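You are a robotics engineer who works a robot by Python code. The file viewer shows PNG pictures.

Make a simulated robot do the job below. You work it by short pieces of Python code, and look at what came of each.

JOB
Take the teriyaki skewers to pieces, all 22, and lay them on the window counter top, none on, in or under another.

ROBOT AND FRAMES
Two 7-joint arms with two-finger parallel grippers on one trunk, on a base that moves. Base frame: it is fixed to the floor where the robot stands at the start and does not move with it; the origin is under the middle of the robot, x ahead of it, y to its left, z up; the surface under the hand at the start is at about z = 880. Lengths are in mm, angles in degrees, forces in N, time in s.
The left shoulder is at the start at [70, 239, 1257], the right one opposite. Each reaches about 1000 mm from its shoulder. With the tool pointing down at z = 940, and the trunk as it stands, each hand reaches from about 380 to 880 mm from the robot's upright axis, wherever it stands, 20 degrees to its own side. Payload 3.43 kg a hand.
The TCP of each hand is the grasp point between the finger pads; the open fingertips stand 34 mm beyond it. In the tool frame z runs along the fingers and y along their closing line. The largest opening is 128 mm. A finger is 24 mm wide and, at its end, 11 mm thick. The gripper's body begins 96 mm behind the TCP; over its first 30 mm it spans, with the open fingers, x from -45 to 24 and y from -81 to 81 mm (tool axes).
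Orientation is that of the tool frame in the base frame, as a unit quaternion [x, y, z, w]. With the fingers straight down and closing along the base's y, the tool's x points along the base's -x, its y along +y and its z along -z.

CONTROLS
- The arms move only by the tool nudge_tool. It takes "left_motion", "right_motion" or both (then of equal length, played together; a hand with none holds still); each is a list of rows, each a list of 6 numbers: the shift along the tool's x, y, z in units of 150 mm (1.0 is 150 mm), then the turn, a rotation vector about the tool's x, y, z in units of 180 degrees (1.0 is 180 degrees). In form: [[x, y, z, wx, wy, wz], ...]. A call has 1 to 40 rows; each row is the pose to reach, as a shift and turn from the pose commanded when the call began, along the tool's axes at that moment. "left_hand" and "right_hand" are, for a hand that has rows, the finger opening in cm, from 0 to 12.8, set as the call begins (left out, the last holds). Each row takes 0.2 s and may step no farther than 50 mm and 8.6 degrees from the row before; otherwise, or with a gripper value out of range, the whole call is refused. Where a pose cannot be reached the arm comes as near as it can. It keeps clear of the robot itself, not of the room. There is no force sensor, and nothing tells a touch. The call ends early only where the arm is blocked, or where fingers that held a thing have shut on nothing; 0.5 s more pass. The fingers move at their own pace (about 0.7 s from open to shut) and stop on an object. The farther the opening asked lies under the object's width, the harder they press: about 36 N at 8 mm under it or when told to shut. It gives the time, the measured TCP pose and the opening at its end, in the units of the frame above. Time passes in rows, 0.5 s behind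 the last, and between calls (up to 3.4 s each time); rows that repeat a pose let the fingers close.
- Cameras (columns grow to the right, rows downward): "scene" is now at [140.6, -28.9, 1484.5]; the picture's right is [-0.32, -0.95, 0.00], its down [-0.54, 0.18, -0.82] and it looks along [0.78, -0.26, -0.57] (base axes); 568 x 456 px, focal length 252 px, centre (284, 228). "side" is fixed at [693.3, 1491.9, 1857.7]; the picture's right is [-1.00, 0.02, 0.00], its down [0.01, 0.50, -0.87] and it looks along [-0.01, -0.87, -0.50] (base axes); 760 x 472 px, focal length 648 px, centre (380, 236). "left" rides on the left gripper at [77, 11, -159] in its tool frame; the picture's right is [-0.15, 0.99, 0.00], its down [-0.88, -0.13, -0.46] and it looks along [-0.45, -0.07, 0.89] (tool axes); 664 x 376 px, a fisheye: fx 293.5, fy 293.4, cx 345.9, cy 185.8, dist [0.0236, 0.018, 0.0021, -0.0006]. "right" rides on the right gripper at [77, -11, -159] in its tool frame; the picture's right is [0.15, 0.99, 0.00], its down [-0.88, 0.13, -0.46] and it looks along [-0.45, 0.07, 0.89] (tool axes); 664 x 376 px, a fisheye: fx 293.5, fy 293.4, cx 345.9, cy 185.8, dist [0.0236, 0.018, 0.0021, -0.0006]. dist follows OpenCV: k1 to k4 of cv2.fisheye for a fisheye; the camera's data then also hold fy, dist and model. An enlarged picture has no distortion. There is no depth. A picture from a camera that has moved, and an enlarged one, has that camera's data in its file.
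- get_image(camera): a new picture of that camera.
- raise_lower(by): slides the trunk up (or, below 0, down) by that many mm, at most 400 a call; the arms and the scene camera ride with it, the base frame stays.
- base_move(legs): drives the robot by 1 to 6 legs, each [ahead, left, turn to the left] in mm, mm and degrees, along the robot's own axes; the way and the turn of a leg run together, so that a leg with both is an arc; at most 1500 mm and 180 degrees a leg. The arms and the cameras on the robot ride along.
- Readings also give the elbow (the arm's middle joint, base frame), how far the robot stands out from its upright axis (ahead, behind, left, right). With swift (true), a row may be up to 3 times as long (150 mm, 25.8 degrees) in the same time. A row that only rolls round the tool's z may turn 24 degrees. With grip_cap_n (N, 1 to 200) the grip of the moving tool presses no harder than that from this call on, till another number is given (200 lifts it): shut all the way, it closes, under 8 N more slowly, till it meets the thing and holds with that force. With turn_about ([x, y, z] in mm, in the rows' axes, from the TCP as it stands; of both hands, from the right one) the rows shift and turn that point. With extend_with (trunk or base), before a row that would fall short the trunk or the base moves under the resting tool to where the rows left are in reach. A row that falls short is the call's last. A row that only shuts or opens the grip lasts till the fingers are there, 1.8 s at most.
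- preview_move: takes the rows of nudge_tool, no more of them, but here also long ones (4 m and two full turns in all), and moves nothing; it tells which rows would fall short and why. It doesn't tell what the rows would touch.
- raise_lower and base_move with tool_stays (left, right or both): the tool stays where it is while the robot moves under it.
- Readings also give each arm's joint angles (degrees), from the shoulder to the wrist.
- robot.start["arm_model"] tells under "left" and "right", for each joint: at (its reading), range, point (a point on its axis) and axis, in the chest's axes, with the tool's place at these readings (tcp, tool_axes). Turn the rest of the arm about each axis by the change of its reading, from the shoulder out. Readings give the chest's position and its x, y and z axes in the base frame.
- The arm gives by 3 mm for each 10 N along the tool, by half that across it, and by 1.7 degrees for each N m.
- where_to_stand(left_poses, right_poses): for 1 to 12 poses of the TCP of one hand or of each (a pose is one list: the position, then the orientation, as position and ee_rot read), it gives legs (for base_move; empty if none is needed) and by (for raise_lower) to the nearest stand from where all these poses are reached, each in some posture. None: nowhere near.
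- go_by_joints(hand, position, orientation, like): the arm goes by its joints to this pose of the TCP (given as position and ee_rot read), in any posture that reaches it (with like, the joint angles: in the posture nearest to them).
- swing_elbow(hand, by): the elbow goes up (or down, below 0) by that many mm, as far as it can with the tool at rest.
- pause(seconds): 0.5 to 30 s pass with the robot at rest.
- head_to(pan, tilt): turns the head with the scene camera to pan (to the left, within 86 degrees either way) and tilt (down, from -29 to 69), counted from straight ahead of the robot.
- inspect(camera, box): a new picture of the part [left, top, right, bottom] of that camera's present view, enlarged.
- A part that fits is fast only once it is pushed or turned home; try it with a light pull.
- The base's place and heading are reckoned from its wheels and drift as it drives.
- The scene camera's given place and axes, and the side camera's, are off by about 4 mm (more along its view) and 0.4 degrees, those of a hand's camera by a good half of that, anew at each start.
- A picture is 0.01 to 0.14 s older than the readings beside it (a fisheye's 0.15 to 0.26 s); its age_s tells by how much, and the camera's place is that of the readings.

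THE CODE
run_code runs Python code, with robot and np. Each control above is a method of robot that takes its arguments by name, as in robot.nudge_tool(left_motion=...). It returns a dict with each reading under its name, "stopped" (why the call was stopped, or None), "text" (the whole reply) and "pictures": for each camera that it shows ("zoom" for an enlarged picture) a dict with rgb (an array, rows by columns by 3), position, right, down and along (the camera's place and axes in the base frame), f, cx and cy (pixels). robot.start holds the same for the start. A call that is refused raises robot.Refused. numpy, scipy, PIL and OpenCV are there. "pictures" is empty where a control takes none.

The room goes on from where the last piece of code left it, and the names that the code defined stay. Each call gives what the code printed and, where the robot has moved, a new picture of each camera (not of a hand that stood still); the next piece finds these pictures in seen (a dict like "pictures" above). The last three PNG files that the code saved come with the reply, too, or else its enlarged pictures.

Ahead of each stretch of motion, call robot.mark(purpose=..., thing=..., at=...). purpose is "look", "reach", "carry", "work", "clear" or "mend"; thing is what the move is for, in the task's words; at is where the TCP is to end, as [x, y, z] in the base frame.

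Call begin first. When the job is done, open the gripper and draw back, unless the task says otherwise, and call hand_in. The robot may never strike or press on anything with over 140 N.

Request:
begin()

```text
The code runs in /workdir/runs/start0.
clock: 0.0
left_position: [573.0, 204.3, 1189.8]
left_ee_rot: [-0.001, 1.0, 0.0, -0.001]
left_finger_gap: 127.8
left_joint angles: [99.9, 39.6, -76.8, 103.9, -77.6, 106.8, -112.9]
left_elbow: [412.6, 488.8, 1323.5]
right_position: [448.0, -268.9, 1236.9]
right_ee_rot: [0.0, 1.0, 0.0, 0.0]
right_finger_gap: 127.9
right_joint angles: [99.6, 51.2, -62.5, 122.5, -64.4, 115.1, -101.5]
right_elbow: [352.2, -557.1, 1317.7]
trunk travel left (down, up): [-737.0, 203.0]
robot x, y, heading: [-1.2, -1.0, 0.1]
stands out: [625.0, 299.0, 565.0, 636.0]
chest position: [4.1, 0.1, 1256.9]
chest axes: [[1.0, 0.0, -0.004], [0.0, 1.0, 0.0003], [0.004, -0.0003, 1.0]]
head pan, tilt: [-18.6, 34.5]
at 0 s; pictures: scene, right, left, side
```

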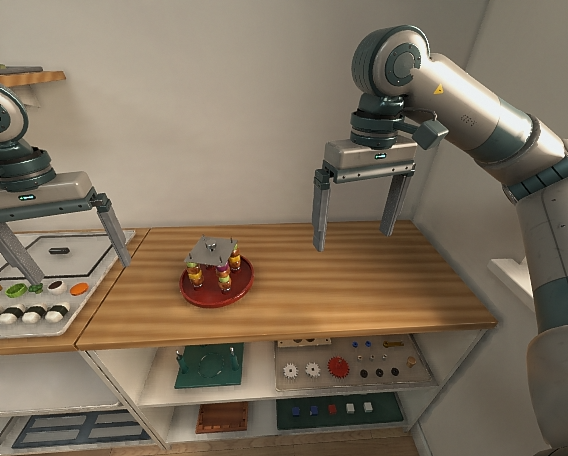

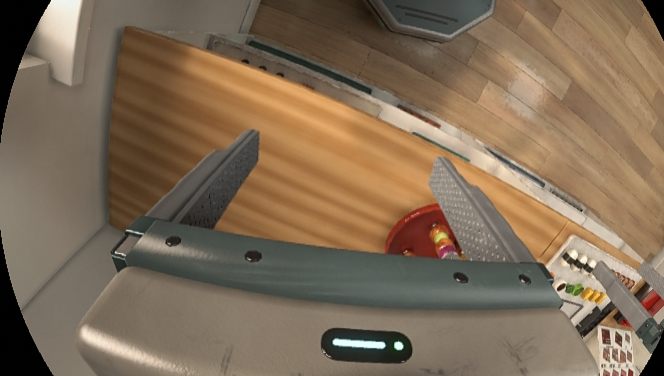

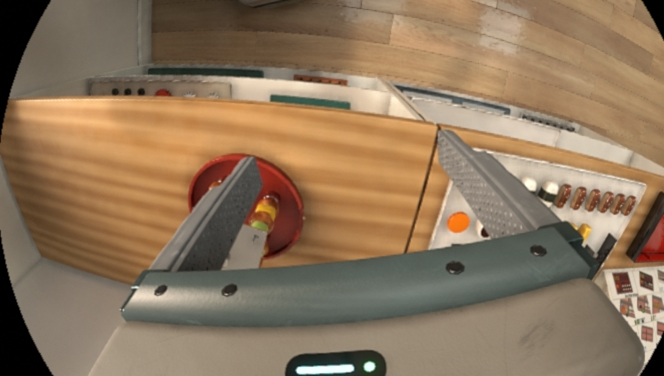

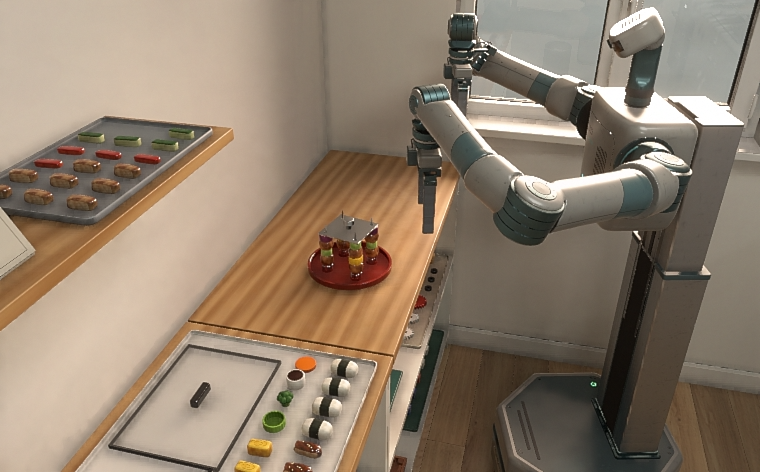

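```python
from PIL import Image
def save(p,name):
    Image.fromarray(np.asarray(p['rgb']).astype('uint8')).save(name)
r=robot.inspect(camera='scene',box=[170,225,265,315]); z1=r['pictures']['zoom']; save(z1,'a.png')
r=robot.inspect(camera='side',box=[295,200,405,295]); z2=r['pictures']['zoom']; save(z2,'b.png')
r=robot.inspect(camera='left',box=[180,140,320,280]); z3=r['pictures']['zoom']; save(z3,'c.png')
for z in (z1,z2,z3): print({k:(v if k!='rgb' else v.shape) for k,v in z.items()})
print(robot.start.keys()); print(robot.start['arm_model'])
```

```text
{'position': array([ 140.6,  -28.9, 1484.5]), 'right': array([-0.3188, -0.9478,  0.001 ]), 'down': array([-0.5401,  0.1808, -0.8219]), 'along': array([ 0.7789, -0.2626, -0.5696]), 'f': 1278.8, 'cx': 620.9, 'cy': 15.2, 'age_s': 0.045, 'rgb': (456, 568, 3)}
{'position': array([ 693.3, 1491.9, 1857.7]), 'right': array([-0.9999,  0.0159,  0.    ]), 'down': array([ 0.008 ,  0.5005, -0.8657]), 'along': array([-0.0138, -0.8656, -0.5006]), 'f': 3221.5, 'cx': 529.1, 'cy': 178.9, 'age_s': 0.071, 'rgb': (472, 760, 3)}
{'position': array([ 496.8,  216.9, 1351.2]), 'right': array([ 1.448e-01,  9.895e-01, -8.000e-04]), 'down': array([ 0.8809, -0.1286,  0.4555]), 'along': array([ 0.4506, -0.0666, -0.8902]), 'f': 1183.3, 'cx': 768.5, 'cy': 216.9, 'age_s': 0.2, 'rgb': (664, 664, 3)}
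dict_keys(['stopped', 'text', 'clock', 'left_position', 'left_ee_rot', 'left_finger_gap', 'left_joint angles', 'left_elbow', 'right_position', 'right_ee_rot', 'right_finger_gap', 'right_joint angles', 'right_elbow', 'trunk travel left (down, up)', 'robot x, y, heading', 'stands out', 'chest position', 'chest axes', 'head pan, tilt', 'pictures', 'arm_model'])
{'left': {'at': [99.92, 39.56, -76.82, 103.88, -77.58, 106.79, -112.9], 'range': [[-66.0, 170.0], [-23.0, 147.0], [-147.0, 147.0], [2.0, 144.0], [-164.0, 164.0], [-115.0, 115.0], [-172.0, 172.0]], 'point': [[65.0, 163.7, 0.6], [65.0, 239.8, 0.5], [162.5, 321.7, 18.0], [408.7, 488.2, 69.6], [477.2, 407.6, 107.9], [562.3, 205.8, 174.7], [562.6, 205.8, 119.7]], 'axis': [[0.0, -1.0, 0.0003], [-0.1763, 0.0003, 0.9843], [-0.7588, -0.637, -0.1357], [0.3146, -0.1761, -0.9328], [-0.3715, 0.8814, -0.2917], [0.9207, 0.3902, 0.0063], [-0.007, 0.0003, 1.0]], 'slides': [False, False, False, False, False, False, False], 'tcp': [563.9, 205.7, -61.3], 'tool_axes': [[-1.0, -0.0012, -0.007], [-0.0012, 1.0, -0.0003], [0.007, -0.0003, -1.0]]}, 'right': {'at': [99.58, 51.24, -62.55, 122.48, -64.4, 115.1, -101.51], 'range': [[-66.0, 170.0], [-23.0, 147.0], [-147.0, 147.0], [2.0, 144.0], [-164.0, 164.0], [-115.0, 115.0], [-172.0, 172.0]], 'point': [[65.0, -162.9, 0.7], [65.0, -239.1, 0.7], [144.3, -339.3, 14.4], [349.0, -554.9, 65.2], [395.7, -471.1, 123.9], [436.4, -267.9, 221.2], [436.7, -268.0, 166.2]], 'axis': [[0.0, -1.0, 0.0003], [0.1703, -0.0003, -0.9854], [0.6169, -0.7797, 0.1069], [-0.5054, -0.2884, 0.8133], [0.1777, 0.8875, 0.4251], [-0.9799, 0.1995, -0.0069], [0.007, -0.0003, -1.0]], 'slides': [False, False, False, False, False, False, False], 'tcp': [438.0, -268.0, -14.8], 'tool_axes': [[-1.0, 0.0, -0.007], [0.0, 1.0, -0.0003],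 [0.007, -0.0003, -1.0]]}}
at 0 s; pictures: a.png, b.png, c.png
```

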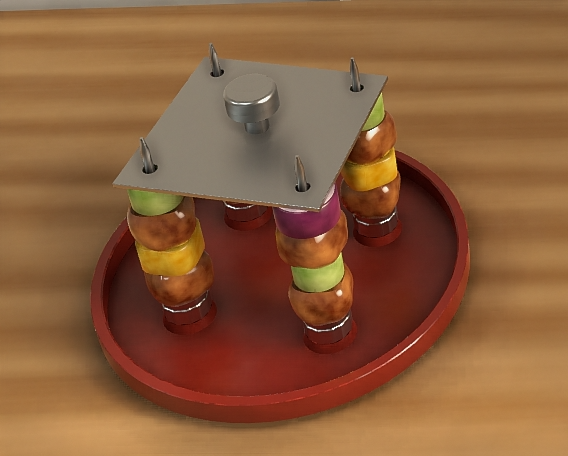

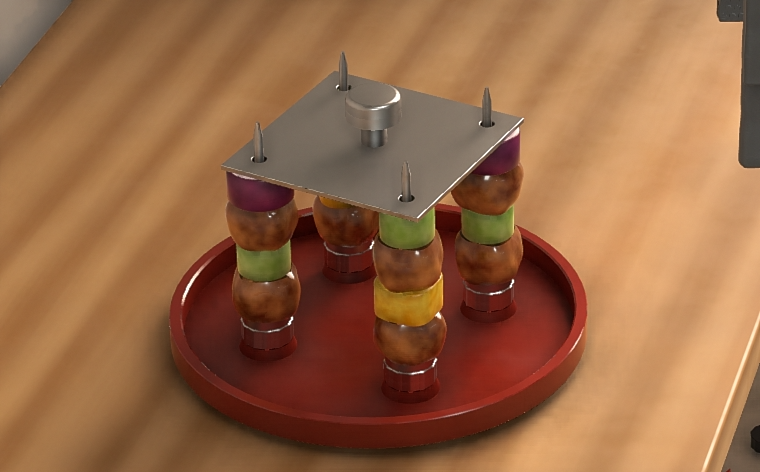

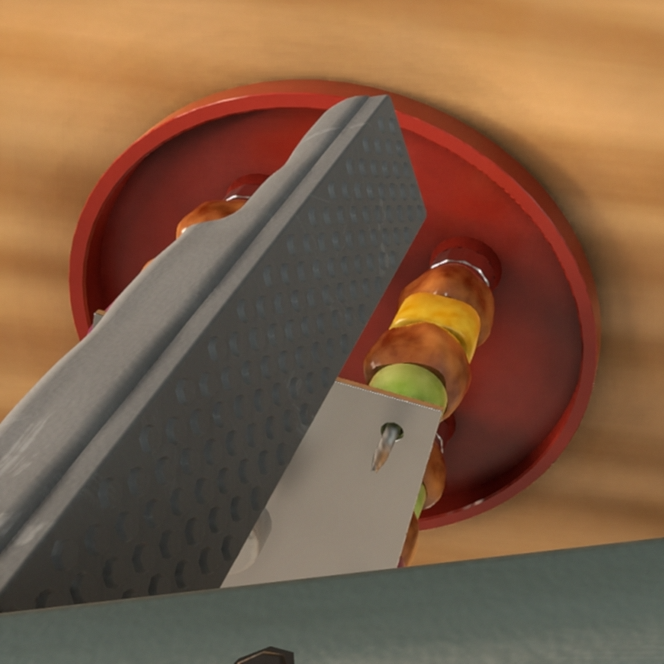

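```python
r=robot.inspect(camera='scene',box=[178,232,250,302]); z4=r['pictures']['zoom']; 
r=robot.inspect(camera='side',box=[312,205,388,283]); z5=r['pictures']['zoom']
def up(p,name,k=2,crop=None):
    im=Image.fromarray(np.asarray(p['rgb']).astype('uint8'))
    if crop: im=im.crop(crop)
    im.resize((int(im.width*k),int(im.height*k)),Image.LANCZOS).save(name)
up(z4,'a.png');up(z5,'b.png')
r=robot.inspect(camera='right',box=[370,180,480,280]); z6=r['pictures']['zoom']; save(z6,'c.png')
for z in (z4,z5,z6): print({k:(v if k!='rgb' else v.shape) for k,v in z.items()})
for k,z in robot.start['pictures'].items(): print(k,{k:(v if k!='rgb' else v.shape) for k,v in z.items()})
```

```text
{'position': array([ 140.6,  -28.9, 1484.5]), 'right': array([-0.3188, -0.9478,  0.001 ]), 'down': array([-0.5401,  0.1808, -0.8219]), 'along': array([ 0.7789, -0.2626, -0.5696]), 'f': 1644.2, 'cx': 740.0, 'cy': -26.1, 'age_s': 0.045, 'rgb': (456, 568, 3)}
{'position': array([ 693.3, 1491.9, 1857.7]), 'right': array([-0.9999,  0.0159,  0.    ]), 'down': array([ 0.008 ,  0.5005, -0.8657]), 'along': array([-0.0138, -0.8656, -0.5006]), 'f': 3923.7, 'cx': 561.5, 'cy': 187.6, 'age_s': 0.071, 'rgb': (472, 760, 3)}
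{'position': array([ 374.2, -280.3, 1395.3]), 'right': array([-1.456e-01,  9.893e-01,  8.000e-04]), 'down': array([0.8803, 0.1292, 0.4566]), 'along': array([ 0.4516,  0.0671, -0.8897]), 'f': 1569.4, 'cx': -129.2, 'cy': 69.6, 'age_s': 0.192, 'rgb': (664, 664, 3)}
scene {'position': array([ 140.6,  -28.9, 1484.5]), 'right': array([-0.3188, -0.9478,  0.001 ]), 'down': array([-0.5401,  0.1808, -0.8219]), 'along': array([ 0.7789, -0.2626, -0.5696]), 'f': 252.4, 'cx': 284.0, 'cy': 228.0, 'age_s': 0.045, 'rgb': (456, 568, 3)}
right {'position': array([ 374.2, -280.3, 1395.3]), 'right': array([-1.456e-01,  9.893e-01,  8.000e-04]), 'down': array([0.8803, 0.1292, 0.4566]), 'along': array([ 0.4516,  0.0671, -0.8897]), 'f': 293.5, 'cx': 345.9, 'cy': 185.8, 'fy': 293.4, 'dist': array([ 0.0236,  0.018 ,  0.0021, -0.0006]), 'model': 'fisheye', 'age_s': 0.192, 'rgb': (376, 664, 3)}
left {'position': array([ 496.8,  216.9, 1351.2]), 'right': array([ 1.448e-01,  9.895e-01, -8.000e-04]), 'down': array([ 0.8809, -0.1286,  0.4555]), 'along': array([ 0.4506, -0.0666, -0.8902]), 'f': 293.5, 'cx': 345.9, 'cy': 185.8, 'fy': 293.4, 'dist': array([ 0.0236,  0.018 ,  0.0021, -0.0006]), 'model': 'fisheye', 'age_s': 0.2, 'rgb': (376, 664, 3)}
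side {'position': array([ 693.3, 1491.9, 1857.7]), 'right': array([-0.9999,  0.0159,  0.    ]), 'down': array([ 0.008 ,  0.5005, -0.8657]), 'along': array([-0.0138, -0.8656, -0.5006]), 'f': 648.4, 'cx': 380.0, 'cy': 236.0, 'age_s': 0.071, 'rgb': (472, 760, 3)}
at 0 s; pictures: a.png, b.png, c.png
```

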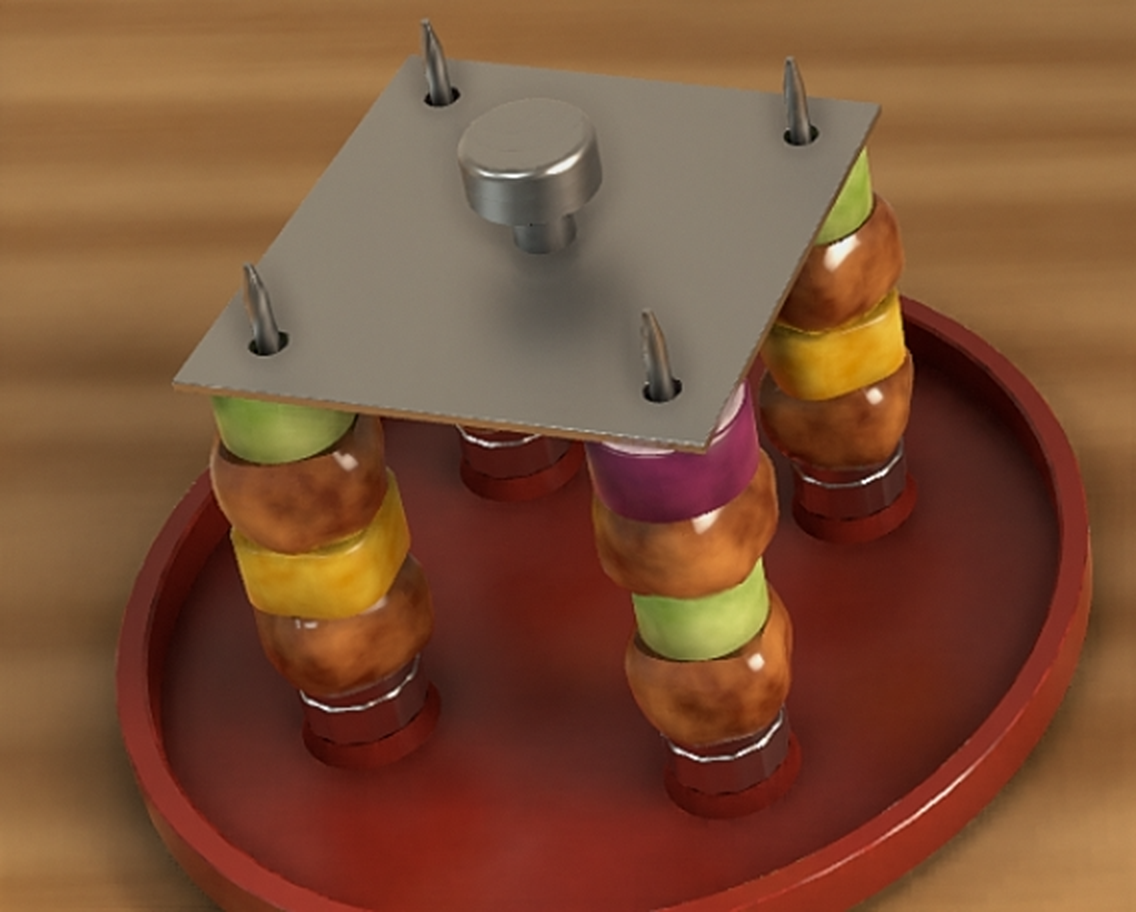

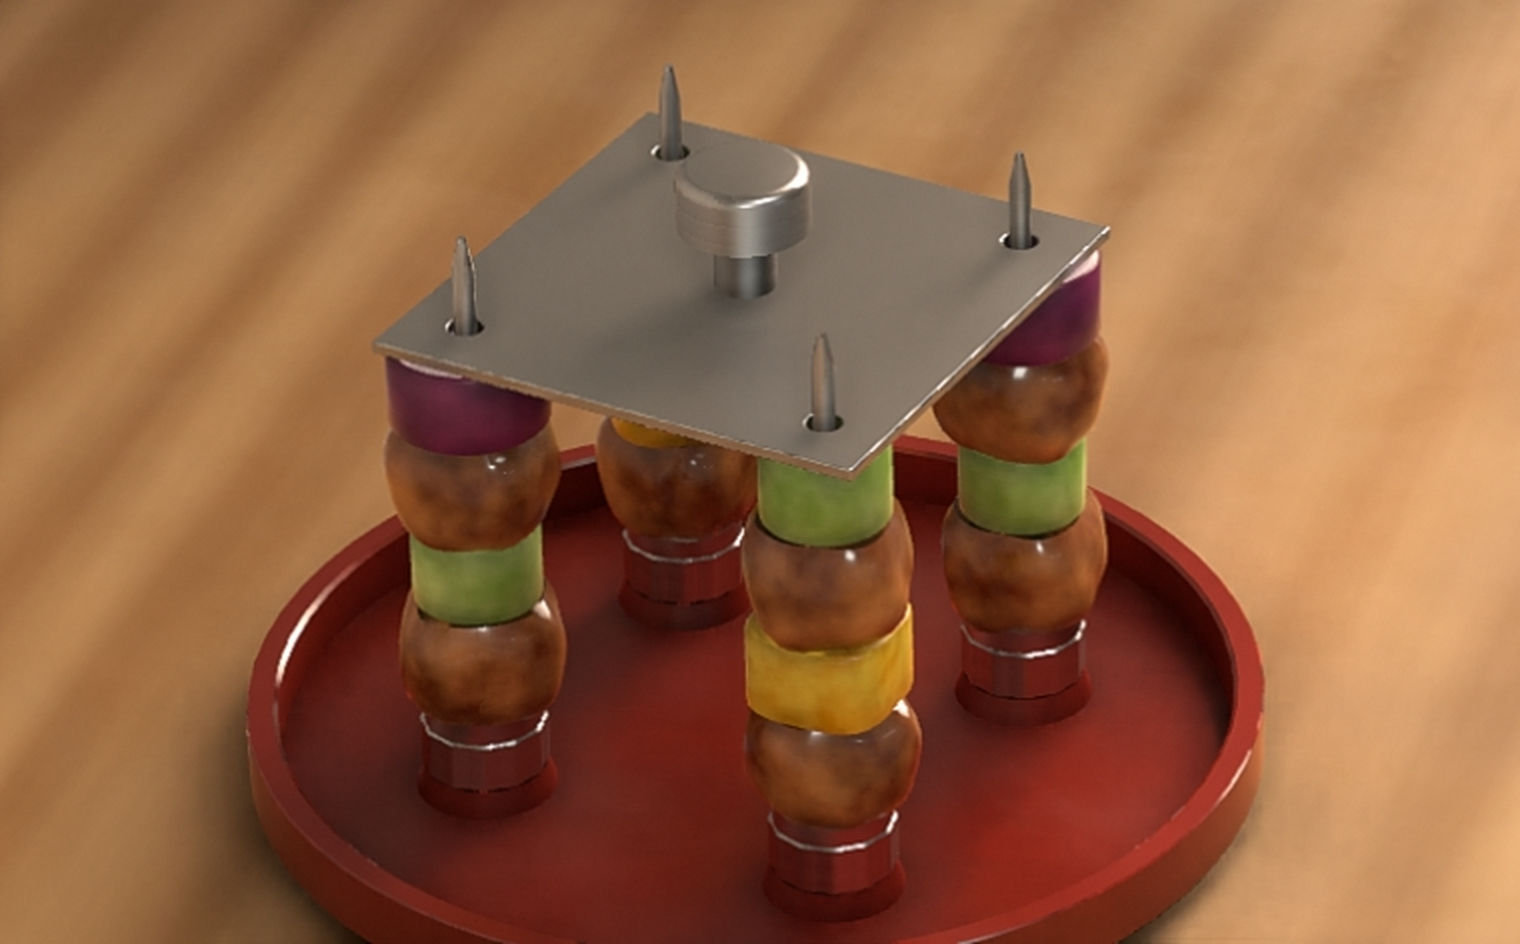

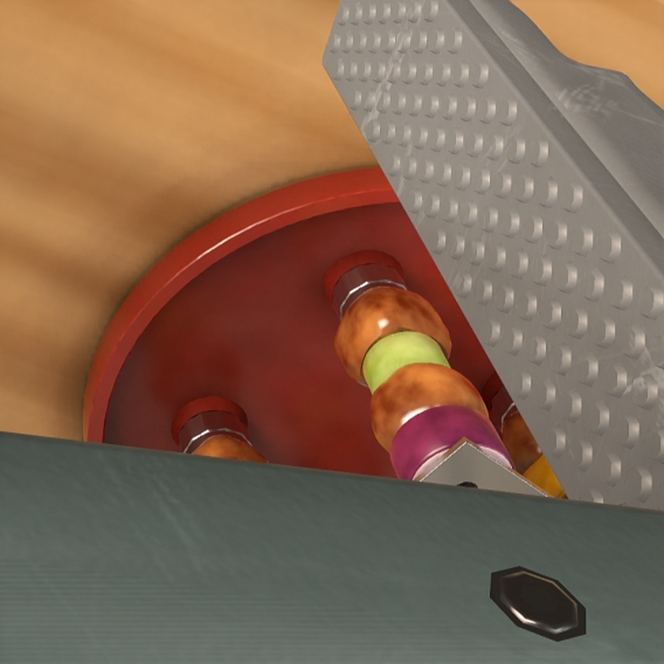

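```python
import cv2
from scipy.spatial.transform import Rotation as Ro
np.set_printoptions(precision=1,suppress=True,linewidth=150)
def ray(p,u,v,k=1):
    u=u/k; v=v/k
    if p.get('model')=='fisheye':
        K=np.array([[p['f'],0,p['cx']],[0,p['fy'],p['cy']],[0,0,1.]])
        x,y=cv2.fisheye.undistortPoints(np.array([[[u,v]]],float),K,np.array(p['dist'],float))[0,0]
    else:
        x=(u-p['cx'])/p['f']; y=(v-p['cy'])/p['f']
    d=np.array(p['right'])*x+np.array(p['down'])*y+np.array(p['along'])
    return np.array(p['position'],float),d/np.linalg.norm(d)
def proj(p,X):
    q=np.array(X,float)-p['position']
    c=np.array([q@p['right'],q@p['down'],q@p['along']])
    if p.get('model')=='fisheye':
        r=np.hypot(c[0],c[1]); th=np.arctan2(r,c[2]); d=p['dist']
        td=th*(1+d[0]*th**2+d[1]*th**4+d[2]*th**6+d[3]*th**8)
        return np.array([p['cx']+p['f']*td*c[0]/r,p['cy']+p['fy']*td*c[1]/r])
    return np.array([p['cx']+p['f']*c[0]/c[2],p['cy']+p['f']*c[1]/c[2]])
def tri(*rs):
    A=np.zeros((3,3));b=np.zeros(3)
    for o,d in rs:
        M=np.eye(3)-np.outer(d,d);A+=M;b+=M@o
    X=np.linalg.solve(A,b)
    return X,[ (np.eye(3)-np.outer(d,d))@(o-X) for o,d in rs]
def onz(r,z):
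    o,d=r; return o+d*(z-o[2])/d[2]
pts={'tipA':((249,264),(823,333)),'holeA':((267,344),(823,423)),
'tipB':((647,310),(1020,152)),'holeB':((661,389),(1020,241)),
'tipC':((790,57),(669,66)),'holeC':((801,135),(671,152)),
'tipD':((425,20),(461,237)),'holeD':((441,96),(465,327)),
'knob':((527,135),(742,172)),
'cA':((174,381),(853,471)),'cB':((706,444),(1109,228)),'cC':((880,104),(650,113)),'cD':((413,56),(374,344))}
P={}
for k,(a,b) in pts.items():
    X,e=tri(ray(z4,*a,2),ray(z5,*b,2));P[k]=X;print(k,X,e[0])
print(tri(ray(z4,249,264,2),ray(z5,823,333,2),ray(z3,374,470)))
print(tri(ray(z4,267,344,2),ray(z5,823,423,2),ray(z3,392,432)))
print(tri(ray(z4,174,381,2),ray(z5,853,471,2),ray(z3,442,410)))
print(tri(ray(z4,706,444,2),ray(z5,1109,228,2),ray(z6,465,440)))
S0=robot.start['pictures']
for uv in [(76,345),(497,322),(410,221),(150,228)]: print(uv,onz(ray(S0['scene'],*uv),880))
for uv in [(394,356),(190,322),(329,151),(455,160)]: print(uv,onz(ray(S0['side'],*uv),880))
r=robot.inspect(camera='scene',box=[60,200,520,360]); z7=r['pictures']['zoom']; up(z7,'a.png')
r=robot.inspect(camera='side',box=[170,130,480,380]); z8=r['pictures']['zoom']; up(z8,'b.png')
```

```text
tipA [ 733.    47.2 1031.8] [-0.8  0.5 -1. ]
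holeA [ 733.2   47.8 1009.8] [-1.1  0.7 -1.2]
tipB [ 690.8  -31.3 1032.4] [-1.   0.6 -1.2]
holeB [ 690.9  -31.1 1010.1] [-0.9  0.6 -1.1]
tipC [ 769.8  -73.3 1032.4] [-0.8  0.6 -1.1]
holeC [ 769.7  -73.3 1010.1] [-1.   0.7 -1.4]
tipD [ 812.     5.5 1032.3] [-0.9  0.6 -1.3]
holeD [ 812.     5.7 1010. ] [-0.9  0.7 -1.3]
knob [ 751.6  -13.2 1037.9] [-0.8  0.5 -1.1]
cA [ 726.8   67.1 1009.6] [-0.8  0.5 -0.9]
cB [ 671.2  -37.8 1009.7] [-0.9  0.5 -1. ]
cC [ 775.4  -92.8 1010. ] [-0.8  0.6 -1.2]
cD [ 831.6   11.1 1009.2] [-0.8  0.6 -1.2]
(array([ 733.4,   47. , 1032.1]), [array([-1.1,  0.7, -1.4]), array([ 0.5, -0.4,  0.6]), array([ 0.7, -0.4,  0.7])])
(array([ 733.7,   47.3, 1010.2]), [array([-1.5,  1.2, -1.7]), array([ 0.6, -0.3,  0.6]), array([ 0.9, -0.9,  1.1])])
(array([ 727.3,   66.9, 1010. ]), [array([-1.3,  0.8, -1.4]), array([ 0.3, -0.3,  0.6]), array([ 0.9, -0.5,  0.8])])
(array([ 673.3,  -41.7, 1007. ]), [array([-0.4,  4.3, -0.6]), array([-1.3, -0.8,  1.4]), array([ 1.7, -3.6, -0.8])])
(76, 345) [643.3 353.8 880. ]
(497, 322) [ 353.9 -716.5  880. ]
(410, 221) [ 842.9 -848.6  880. ]
(150, 228) [1145.9  226.2  880. ]
(394, 356) [643.1 348.8 880. ]
(190, 322) [1138.5  214.8  880. ]
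(329, 151) [ 854.4 -863.1  880. ]
(455, 160) [ 373.9 -767.7  880. ]
at 0 s; pictures: a.png, b.png
```

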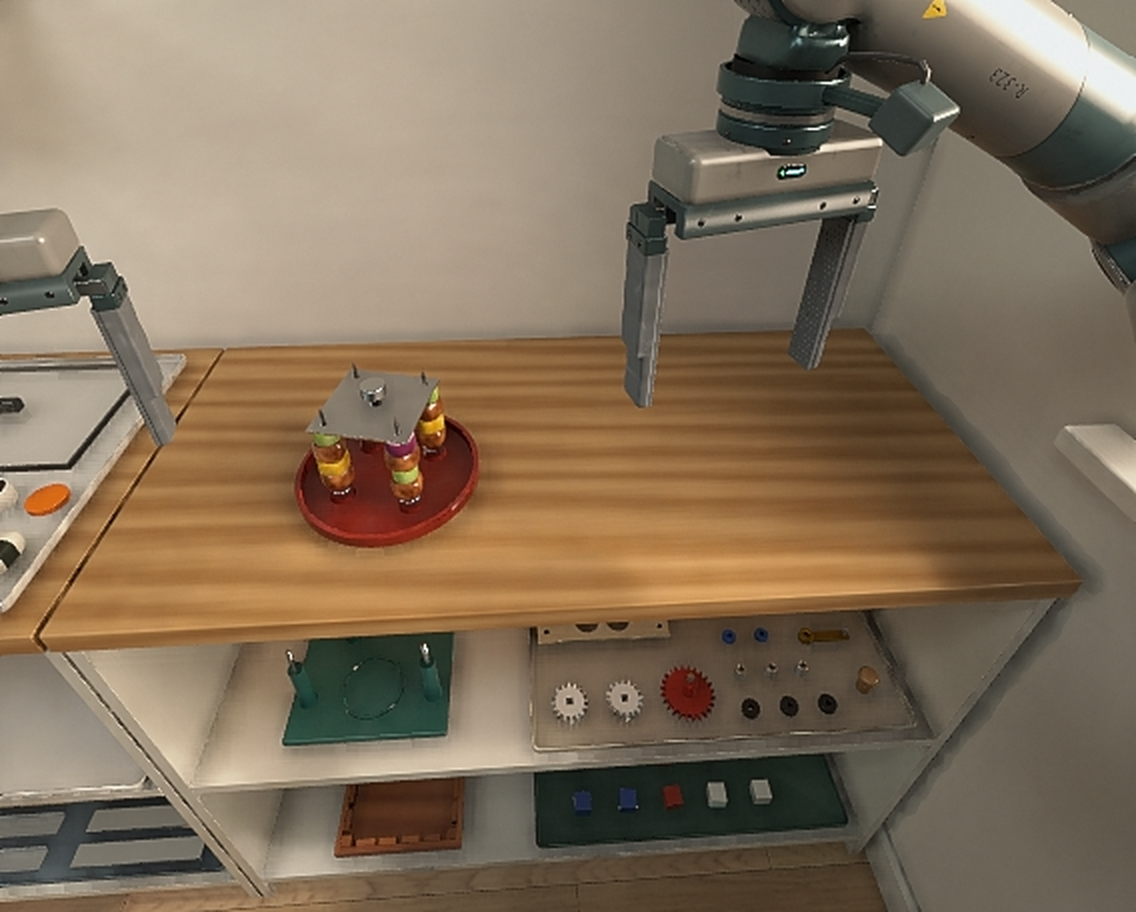

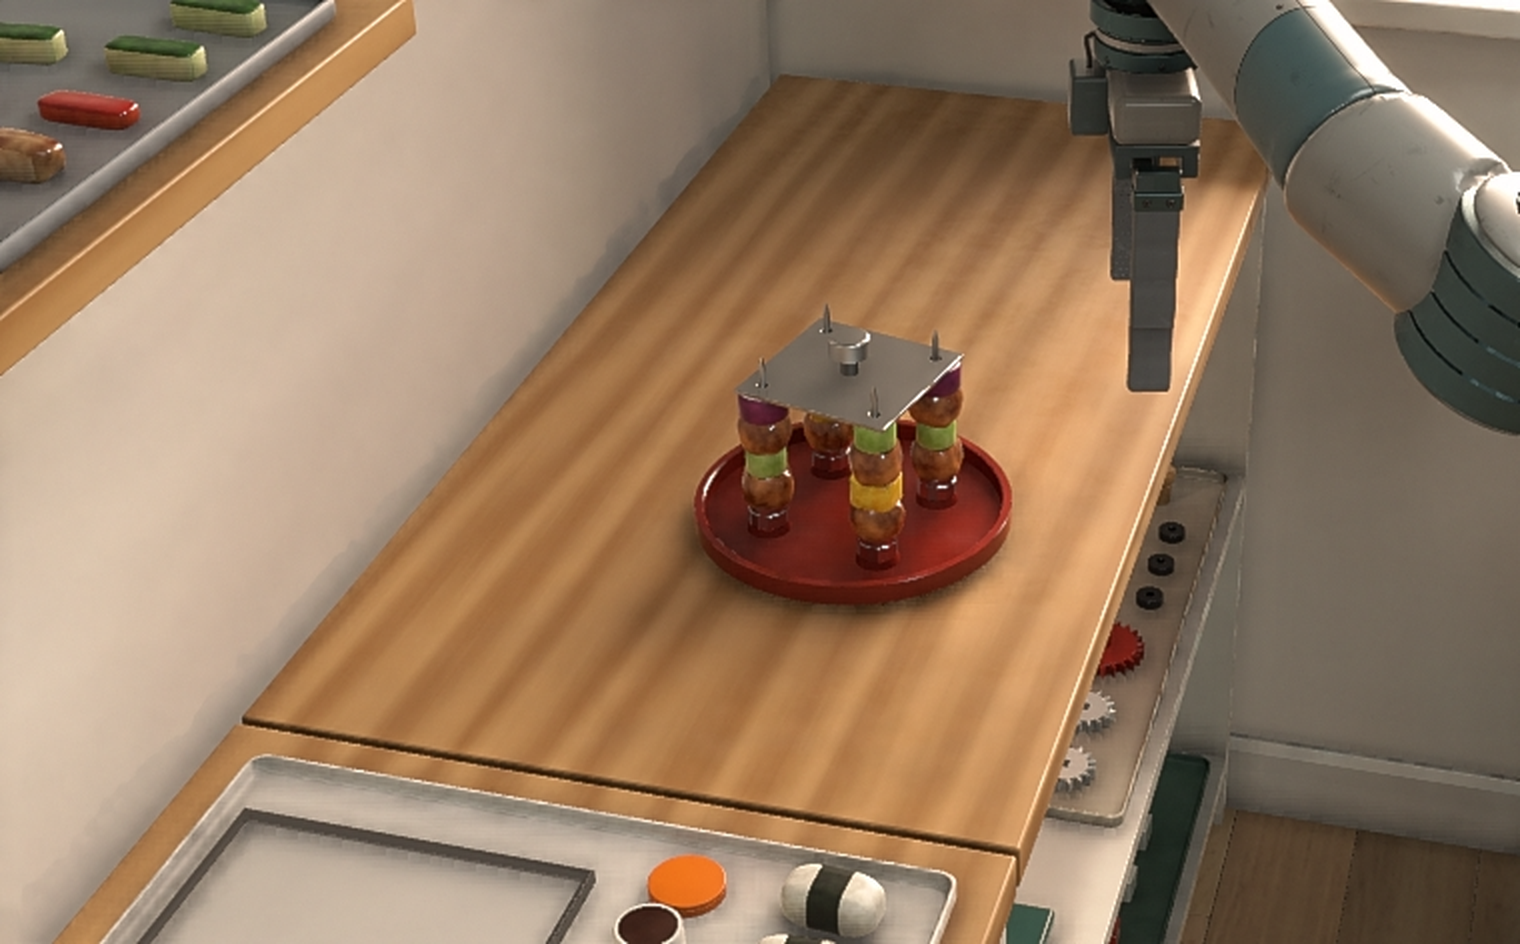

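```python
from PIL import ImageDraw
st=robot.start
def pose(st,h): return np.array(st[h+'_position'],float),Ro.from_quat(st[h+'_ee_rot']).as_matrix()
def finger_lines(st,h):
    p,R=pose(st,h); g=st[h+'_finger_gap']/2; L=[]
    for s in (-1,1):
        L.append([p+R@np.array(q) for q in [(-12,s*g,-20),(-12,s*g,34),(12,s*g,34),(12,s*g,-20)]])
        L.append([p+R@np.array(q) for q in [(-12,s*g,34),(-12,s*(g+11),34),(12,s*(g+11),34),(12,s*g,34)]])
    return L
def overlay(p,lines,name=None,k=2,col=(0,255,255)):
    im=Image.fromarray(np.asarray(p['rgb']).astype('uint8')); im=im.resize((int(im.width*k),int(im.height*k)),Image.LANCZOS)
    d=ImageDraw.Draw(im)
    for l in lines: d.line([tuple(proj(p,X)*k) for X in l],fill=col,width=1)
    if name: im.save(name)
    return im
def zoom_at(cam,X,half,pic=None):
    pic=pic or robot.get_image(camera=cam)['pictures'][cam]
    u,v=proj(pic,X); H,W=pic['rgb'].shape[:2]
    box=[max(0,int(u-half)),max(0,int(v-half)),min(W,int(u+half)),min(H,int(v+half))]
    return robot.inspect(camera=cam,box=box)['pictures']['zoom']
def tile(ims,name,cols=2):
    w=max(i.width for i in ims);h=max(i.height for i in ims);n=(len(ims)+cols-1)//cols
    T=Image.new('RGB',(w*cols,h*n))
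    for j,i in enumerate(ims): T.paste(i,((j%cols)*w,(j//cols)*h))
    T.save(name)
Z={}
for cams,name,half in ((('left','right'),'a.png',30),(('scene','scene'),'b.png',25),(('side','side'),'c.png',30)):
    ims=[]
    for h,cam in zip(('left','right'),cams):
        p,R=pose(st,h)
        for s in (-1,1):
            z=zoom_at(cam,p+R@np.array([0,s*66,28]),half,S0[cam]); Z[cam,h,s]=z
            ims.append(overlay(z,finger_lines(st,h),k=1))
    tile(ims,name)
```

```text
at 0 s; pictures: a.png, b.png, c.png
```

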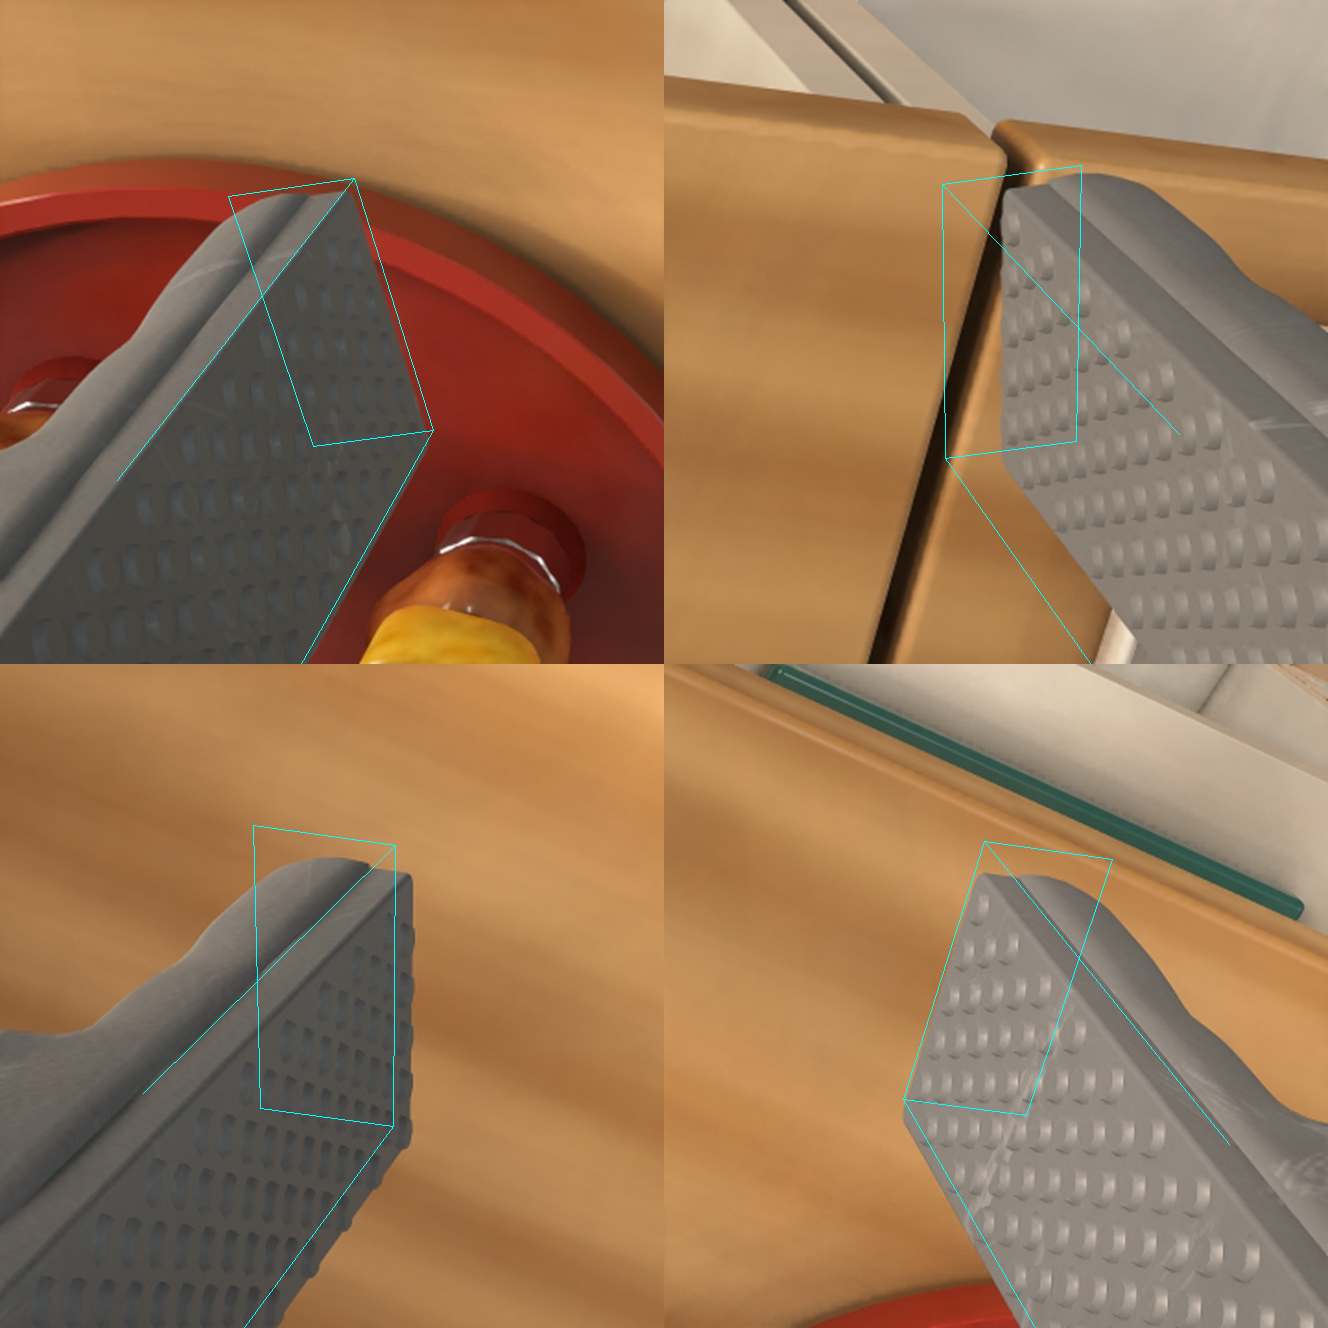

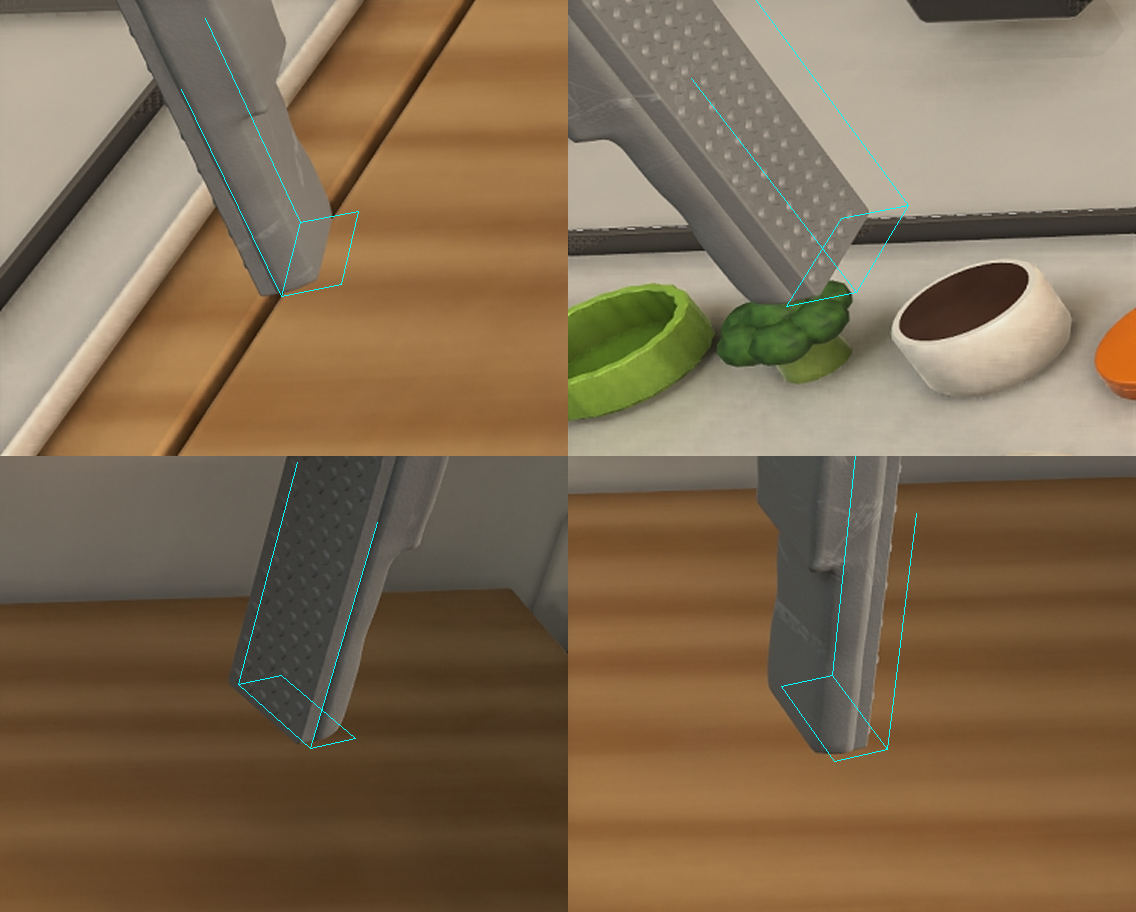

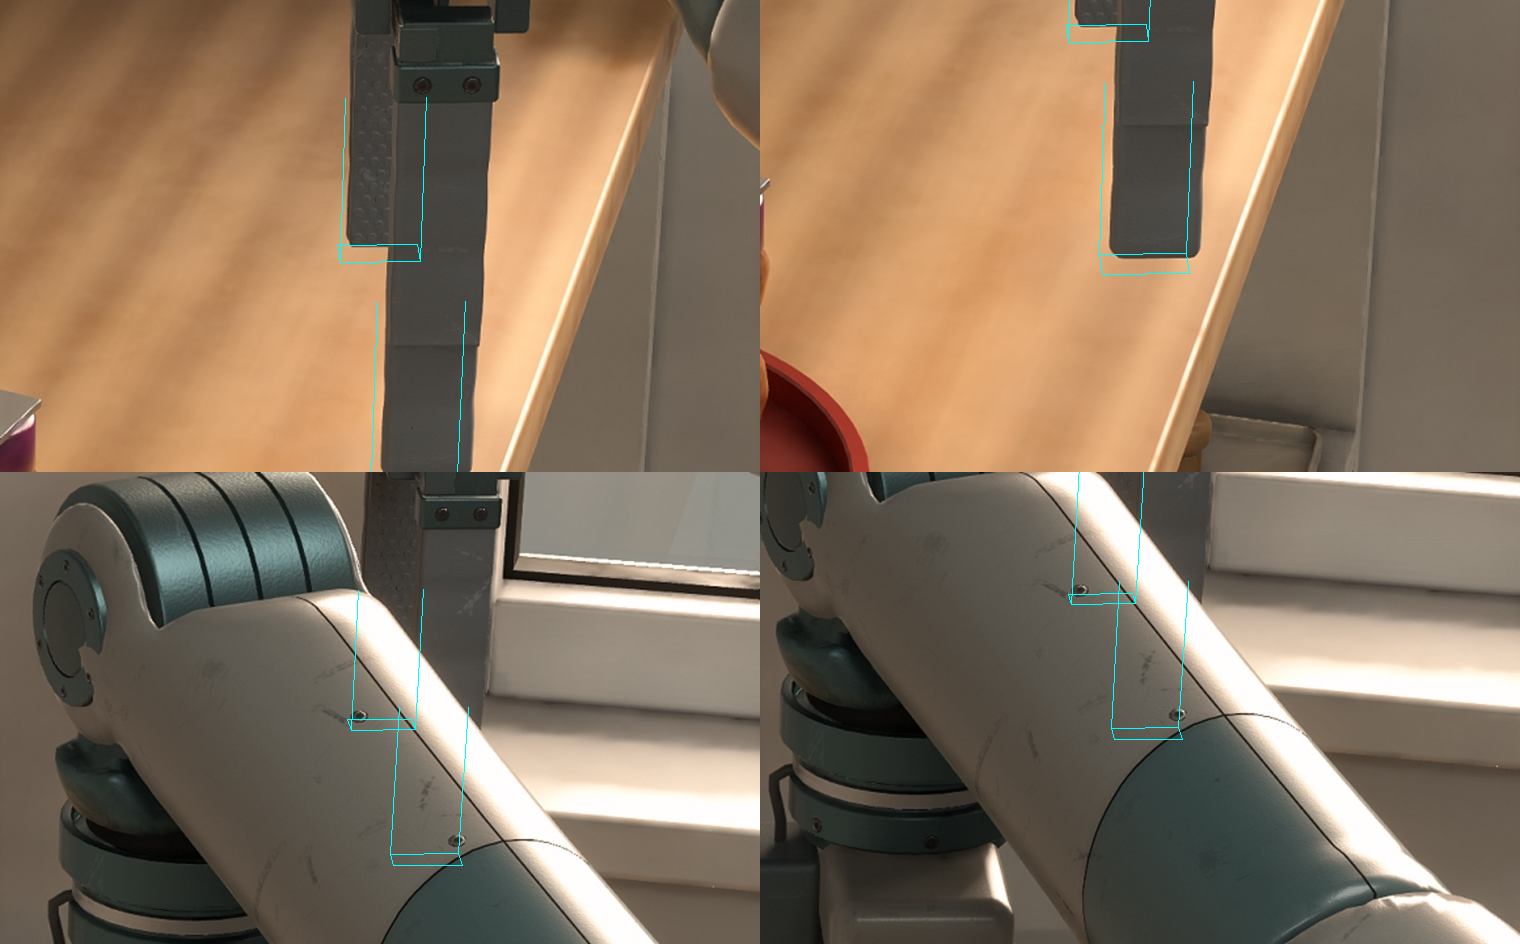

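```python
from scipy.optimize import least_squares
CAMS=['scene','side','left','right']
corr={c:np.zeros(6) for c in CAMS}
def fix(p,cam,c=None):
    c=corr[cam] if c is None else c
    M=np.array([p['right'],p['down'],p['along']],float).T
    q=dict(p); q['position']=np.array(p['position'])+M@c[:3]
    M=M@Ro.from_rotvec(np.radians(c[3:])).as_matrix()
    q['right'],q['down'],q['along']=M.T
    return q
FO=[] # cam,pic,uv,state,hand,s,x
def fo(cam,pic,st,h,s,x,uv): FO.append((cam,pic,np.array(uv,float),st,h,s,x))
for cam,h,s,x,uv in [('left','left',-1,12,(350,190)),('left','left',-1,-12,(430,440)),('left','left',1,12,(339,189)),('left','left',1,-12,(339,465)),
 ('right','right',-1,12,(412,211)),('right','right',-1,-12,(410,482)),('right','right',1,12,(316,208)),('right','right',1,-12,(237,456)),
 ('scene','left',-1,12,(260,296)),('scene','left',1,12,(244,303)),('scene','left',1,-12,(301,213)),('scene','right',-1,12,(307,290)),('scene','right',-1,-12,(229,226)),('scene','right',1,12,(300,291)),
 ('side','left',-1,-12,(346,246))]: fo(cam,Z[cam,h,s],st,h,s,x,uv)
PO=[]
for k,(a,b) in pts.items():
    PO.append((k,'scene',z4,np.array(a)/2)); PO.append((k,'side',z5,np.array(b)/2))
PO+=[('tipA','left',z3,(374,470)),('holeA','left',z3,(392,432)),('cA','left',z3,(442,410)),('cB','right',z6,(465,441))]
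def BA(verbose=True):
    global P
    names=sorted({o[0] for o in PO})
    for n in names:
        if n not in P: P[n]=tri(*[ray(o[2],*o[3]) for o in PO if o[0]==n])[0]
    def res(x):
        c={k:x[6*i:6*i+6] for i,k in enumerate(CAMS)}; g={'left':x[24],'right':x[25]}; X={n:x[26+3*i:29+3*i] for i,n in enumerate(names)}
        r=[]
        for k in CAMS: r+=list(c[k]/(np.array([3,3,5,.3,.3,.3])*(1 if k in('scene','side') else .6)))
        r+=[x[24]/1,x[25]/1]
        def e(cam,pic,uv,Y):
            q=fix(pic,cam,c[cam]); d=(Y-q['position'])@q['along']
            return (proj(q,Y)-uv)*d/pic['f']
        for cam,pic,uv,s_,h,s,xx in FO:
            p,R=pose(s_,h); r+=list(e(cam,pic,uv,p+R@np.array([xx,s*(s_[h+'_finger_gap']+g[h])/2,34]))/.5)
        for n,cam,pic,uv in PO: r+=list(e(cam,pic,uv,X[n])/.5)
        return np.array(r)
    x0=np.concatenate([corr[k] for k in CAMS]+[[0,0]]+[P[n] for n in names])
    s=least_squares(res,x0); x=s.x
    sd=np.sqrt(np.diag(np.linalg.inv(s.jac.T@s.jac)))
    for i,k in enumerate(CAMS): corr[k]=x[6*i:6*i+6]; print(k,np.round(corr[k],2).tolist())
    print('gap',x[24:26])
    for i,n in enumerate(names): P[n]=x[26+3*i:29+3*i]; print(n,P[n],sd[26+3*i:29+3*i])
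    r=s.fun[26:].reshape(-1,2)*.5
    print('finger res',r[:len(FO)].round(1).tolist())
    print('pt res',[(o[0],o[1],e.round(1).tolist()) for o,e in zip(PO,r[len(FO):]) if np.abs(e).max()>.5])
BA()
def Rtool(head,tilt):
    h=np.radians(head);t=np.radians(tilt)
    f=np.array([np.cos(h),np.sin(h),0]); y=np.array([-np.sin(h),np.cos(h),0]); z=f*np.sin(t)-np.array([0,0,1])*np.cos(t)
    return np.array([np.cross(y,z),y,z]).T
cmd={h:pose(st,h) for h in ('left','right')}
def torows(h,poses):
    p0,R0=cmd[h]
    return [list(map(float,np.r_[R0.T@(p-p0)/150,Ro.from_matrix(R0.T@R).as_rotvec()/np.pi])) for p,R in poses]
R=Rtool(10,20)
r=robot.preview_move(right_motion=torows('right',[(np.array([720,-20,1100]),R),(np.array([740,-15,1050]),R),(np.array([730,-390,1080]),Rtool(-10,20)),(np.array([730,-390,920]),Rtool(-10,20))]))
print(r)
```

```text
scene [1.91, 0.33, 3.21, -0.01, 0.16, 0.09]
side [0.48, 0.93, 0.7, -0.12, -0.1, 0.12]
left [-2.2, -1.03, 5.13, 0.03, 0.04, -0.07]
right [-0.94, -1.23, -4.38, 0.11, 0.14, -0.14]
gap [1.8 1.2]
cA [ 730.3   63.7 1004.2] [0.7 0.5 0.9]
cB [ 674.7  -41.8 1003.8] [0.7 0.5 0.8]
cC [ 779.1  -97.2 1004.2] [0.9 0.7 1.1]
cD [ 835.4    7.1 1003.7] [1.  0.7 1.1]
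holeA [ 736.7   44.  1004.4] [0.7 0.5 0.9]
holeB [ 694.4  -34.9 1004.4] [0.8 0.6 0.9]
holeC [ 773.4  -77.5 1004.4] [0.9 0.7 1.1]
holeD [ 815.7    1.7 1004.5] [0.9 0.7 1.1]
knob [ 755.1  -17.1 1032.5] [0.8 0.6 0.9]
tipA [ 736.5   43.7 1026.4] [0.7 0.5 0.9]
tipB [ 694.2  -35.1 1026.8] [0.7 0.6 0.9]
tipC [ 773.4  -77.5 1026.9] [0.9 0.7 1. ]
tipD [ 815.6    1.5 1027. ] [0.9 0.7 1.1]
finger res [[-0.0, -0.3], [0.1, 0.3], [-0.2, -0.2], [-0.2, 0.2], [-0.1, -0.1], [-0.2, 0.1], [-0.0, -0.1], [-0.0, 0.1], [-0.1, 0.7], [0.3, -0.6], [-0.4, -0.1], [-0.8, -0.1], [0.3, -0.2], [0.5, 0.3], [0.2, 0.2]]
pt res []
{'stopped': None, 'text': 'every row is in reach', 'every row is in reach': '', 'pictures': {}}
at 0 s; pictures: scene, side
```

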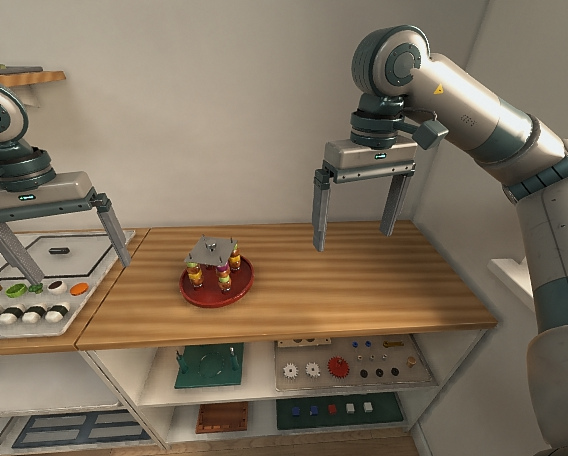

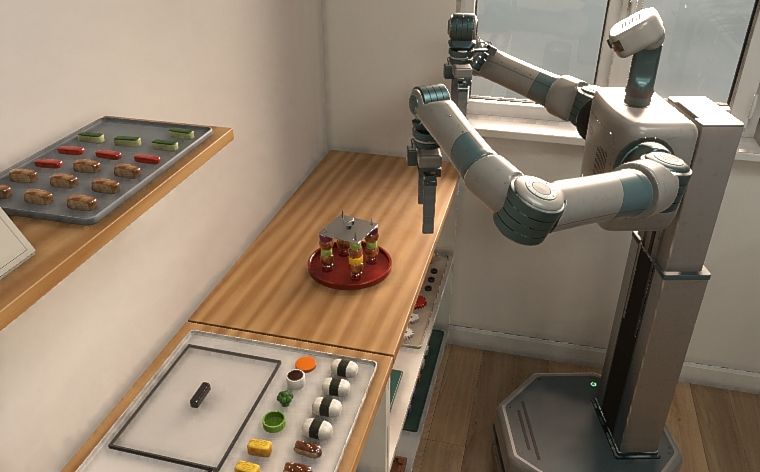

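```python
def nearz(pic,uv,axis,r,k=2):
    o,d=ray(pic,*uv,k); dh=np.linalg.norm(d[:2]); D=(np.array(axis[:2])-o[:2])@d[:2]/dh
    return o[2]+d[2]/dh*(D-r)
f5=fix(z5,'side'); f4=fix(z4,'scene')
for n,uv,r in [('leek bot',(826,547),14.7),('ch2 bot',(828,651),13),('pine bot',(835,733),17.5),('ch1 bot',(833,828),13),('chr top',(835,851),14),('chr bot',(835,893),14.3),('red bot',(835,920),15.4)]: print('A',n,round(nearz(f5,uv,P['holeA'],r),1))
for n,uv,r in [('on bot',(470,456),18),('ch2 bot',(477,551),13),('leek bot',(478,625),14.7),('ch1 bot',(484,724),13),('chr top',(486,748),14),('chr bot',(487,790),14.3),('red bot',(488,817),15.4)]: print('D',n,round(nearz(f5,uv,P['holeD'],r),1))
for n,uv,r in [('on bot',(665,522),18),('ch2 bot',(680,598),13),('leek bot',(695,659),14.7),('ch1 bot',(712,742),13),('chr top',(718,758),14),('chr bot',(722,794),14.3),('red bot',(725,817),15.4)]: print('B scene',n,round(nearz(f4,uv,P['holeB'],r),1))
for n,uv,r in [('knob top',(743,207),14),('knob bot',(744,257),14.7),('stem bot',(745,298),7)]: print(n,round(nearz(f5,uv,P['knob'],r),1))
print('corner',tri(ray(fix(z7,'scene'),41,632,2),ray(fix(z8,'side'),1016,853,2),ray(fix(Z['left','left',1],'left'),352,165)))
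print('corner far',tri(ray(fix(z7,'scene'),222,348,2),ray(fix(z8,'side'),243,722,2)))
print('corner far r',tri(ray(fix(z7,'scene'),865,329,2),ray(fix(z8,'side'),779,74,2)))
def circ(c,r,z): return [np.array([c[0]+r*np.cos(a),c[1]+r*np.sin(a),z]) for a in np.linspace(0,2*np.pi,60)]
c=P['knob']
L=[circ(c,112,880),circ(c,112,896)]
overlay(fix(z2,'side'),L,'a.png');overlay(fix(z1,'scene'),L,'b.png')
```

```text
A leek bot 982.1
A ch2 bot 954.8
A pine bot 936.7
A ch1 bot 909.1
A chr top 903.8
A chr bot 892.9
A red bot 886.5
D on bot 982.5
D ch2 bot 955.2
D leek bot 937.1
D ch1 bot 910.0
D chr top 904.2
D chr bot 893.2
D red bot 886.7
B scene on bot 983.3
B scene ch2 bot 955.6
B scene leek bot 938.0
B scene ch1 bot 909.2
B scene chr top 904.8
B scene chr bot 893.2
B scene red bot 886.7
knob top 1031.2
knob bot 1019.1
stem bot 1004.5
corner (array([649.7, 350.8, 878.3]), [array([ 2.1, -1.5,  0.9]), array([-1.2,  0.7, -0.8]), array([-0.9,  0.8, -0.1])])
corner far (array([1144.6,  219.4,  881.9]), [array([ 0., -0.,  0.]), array([-0.,  0., -0.])])
corner far r (array([ 853. , -865.7,  876.6]), [array([-0.7,  0.6, -1.6]), array([ 0.7, -0.6,  1.6])])
at 0 s; pictures: a.png, b.png
```

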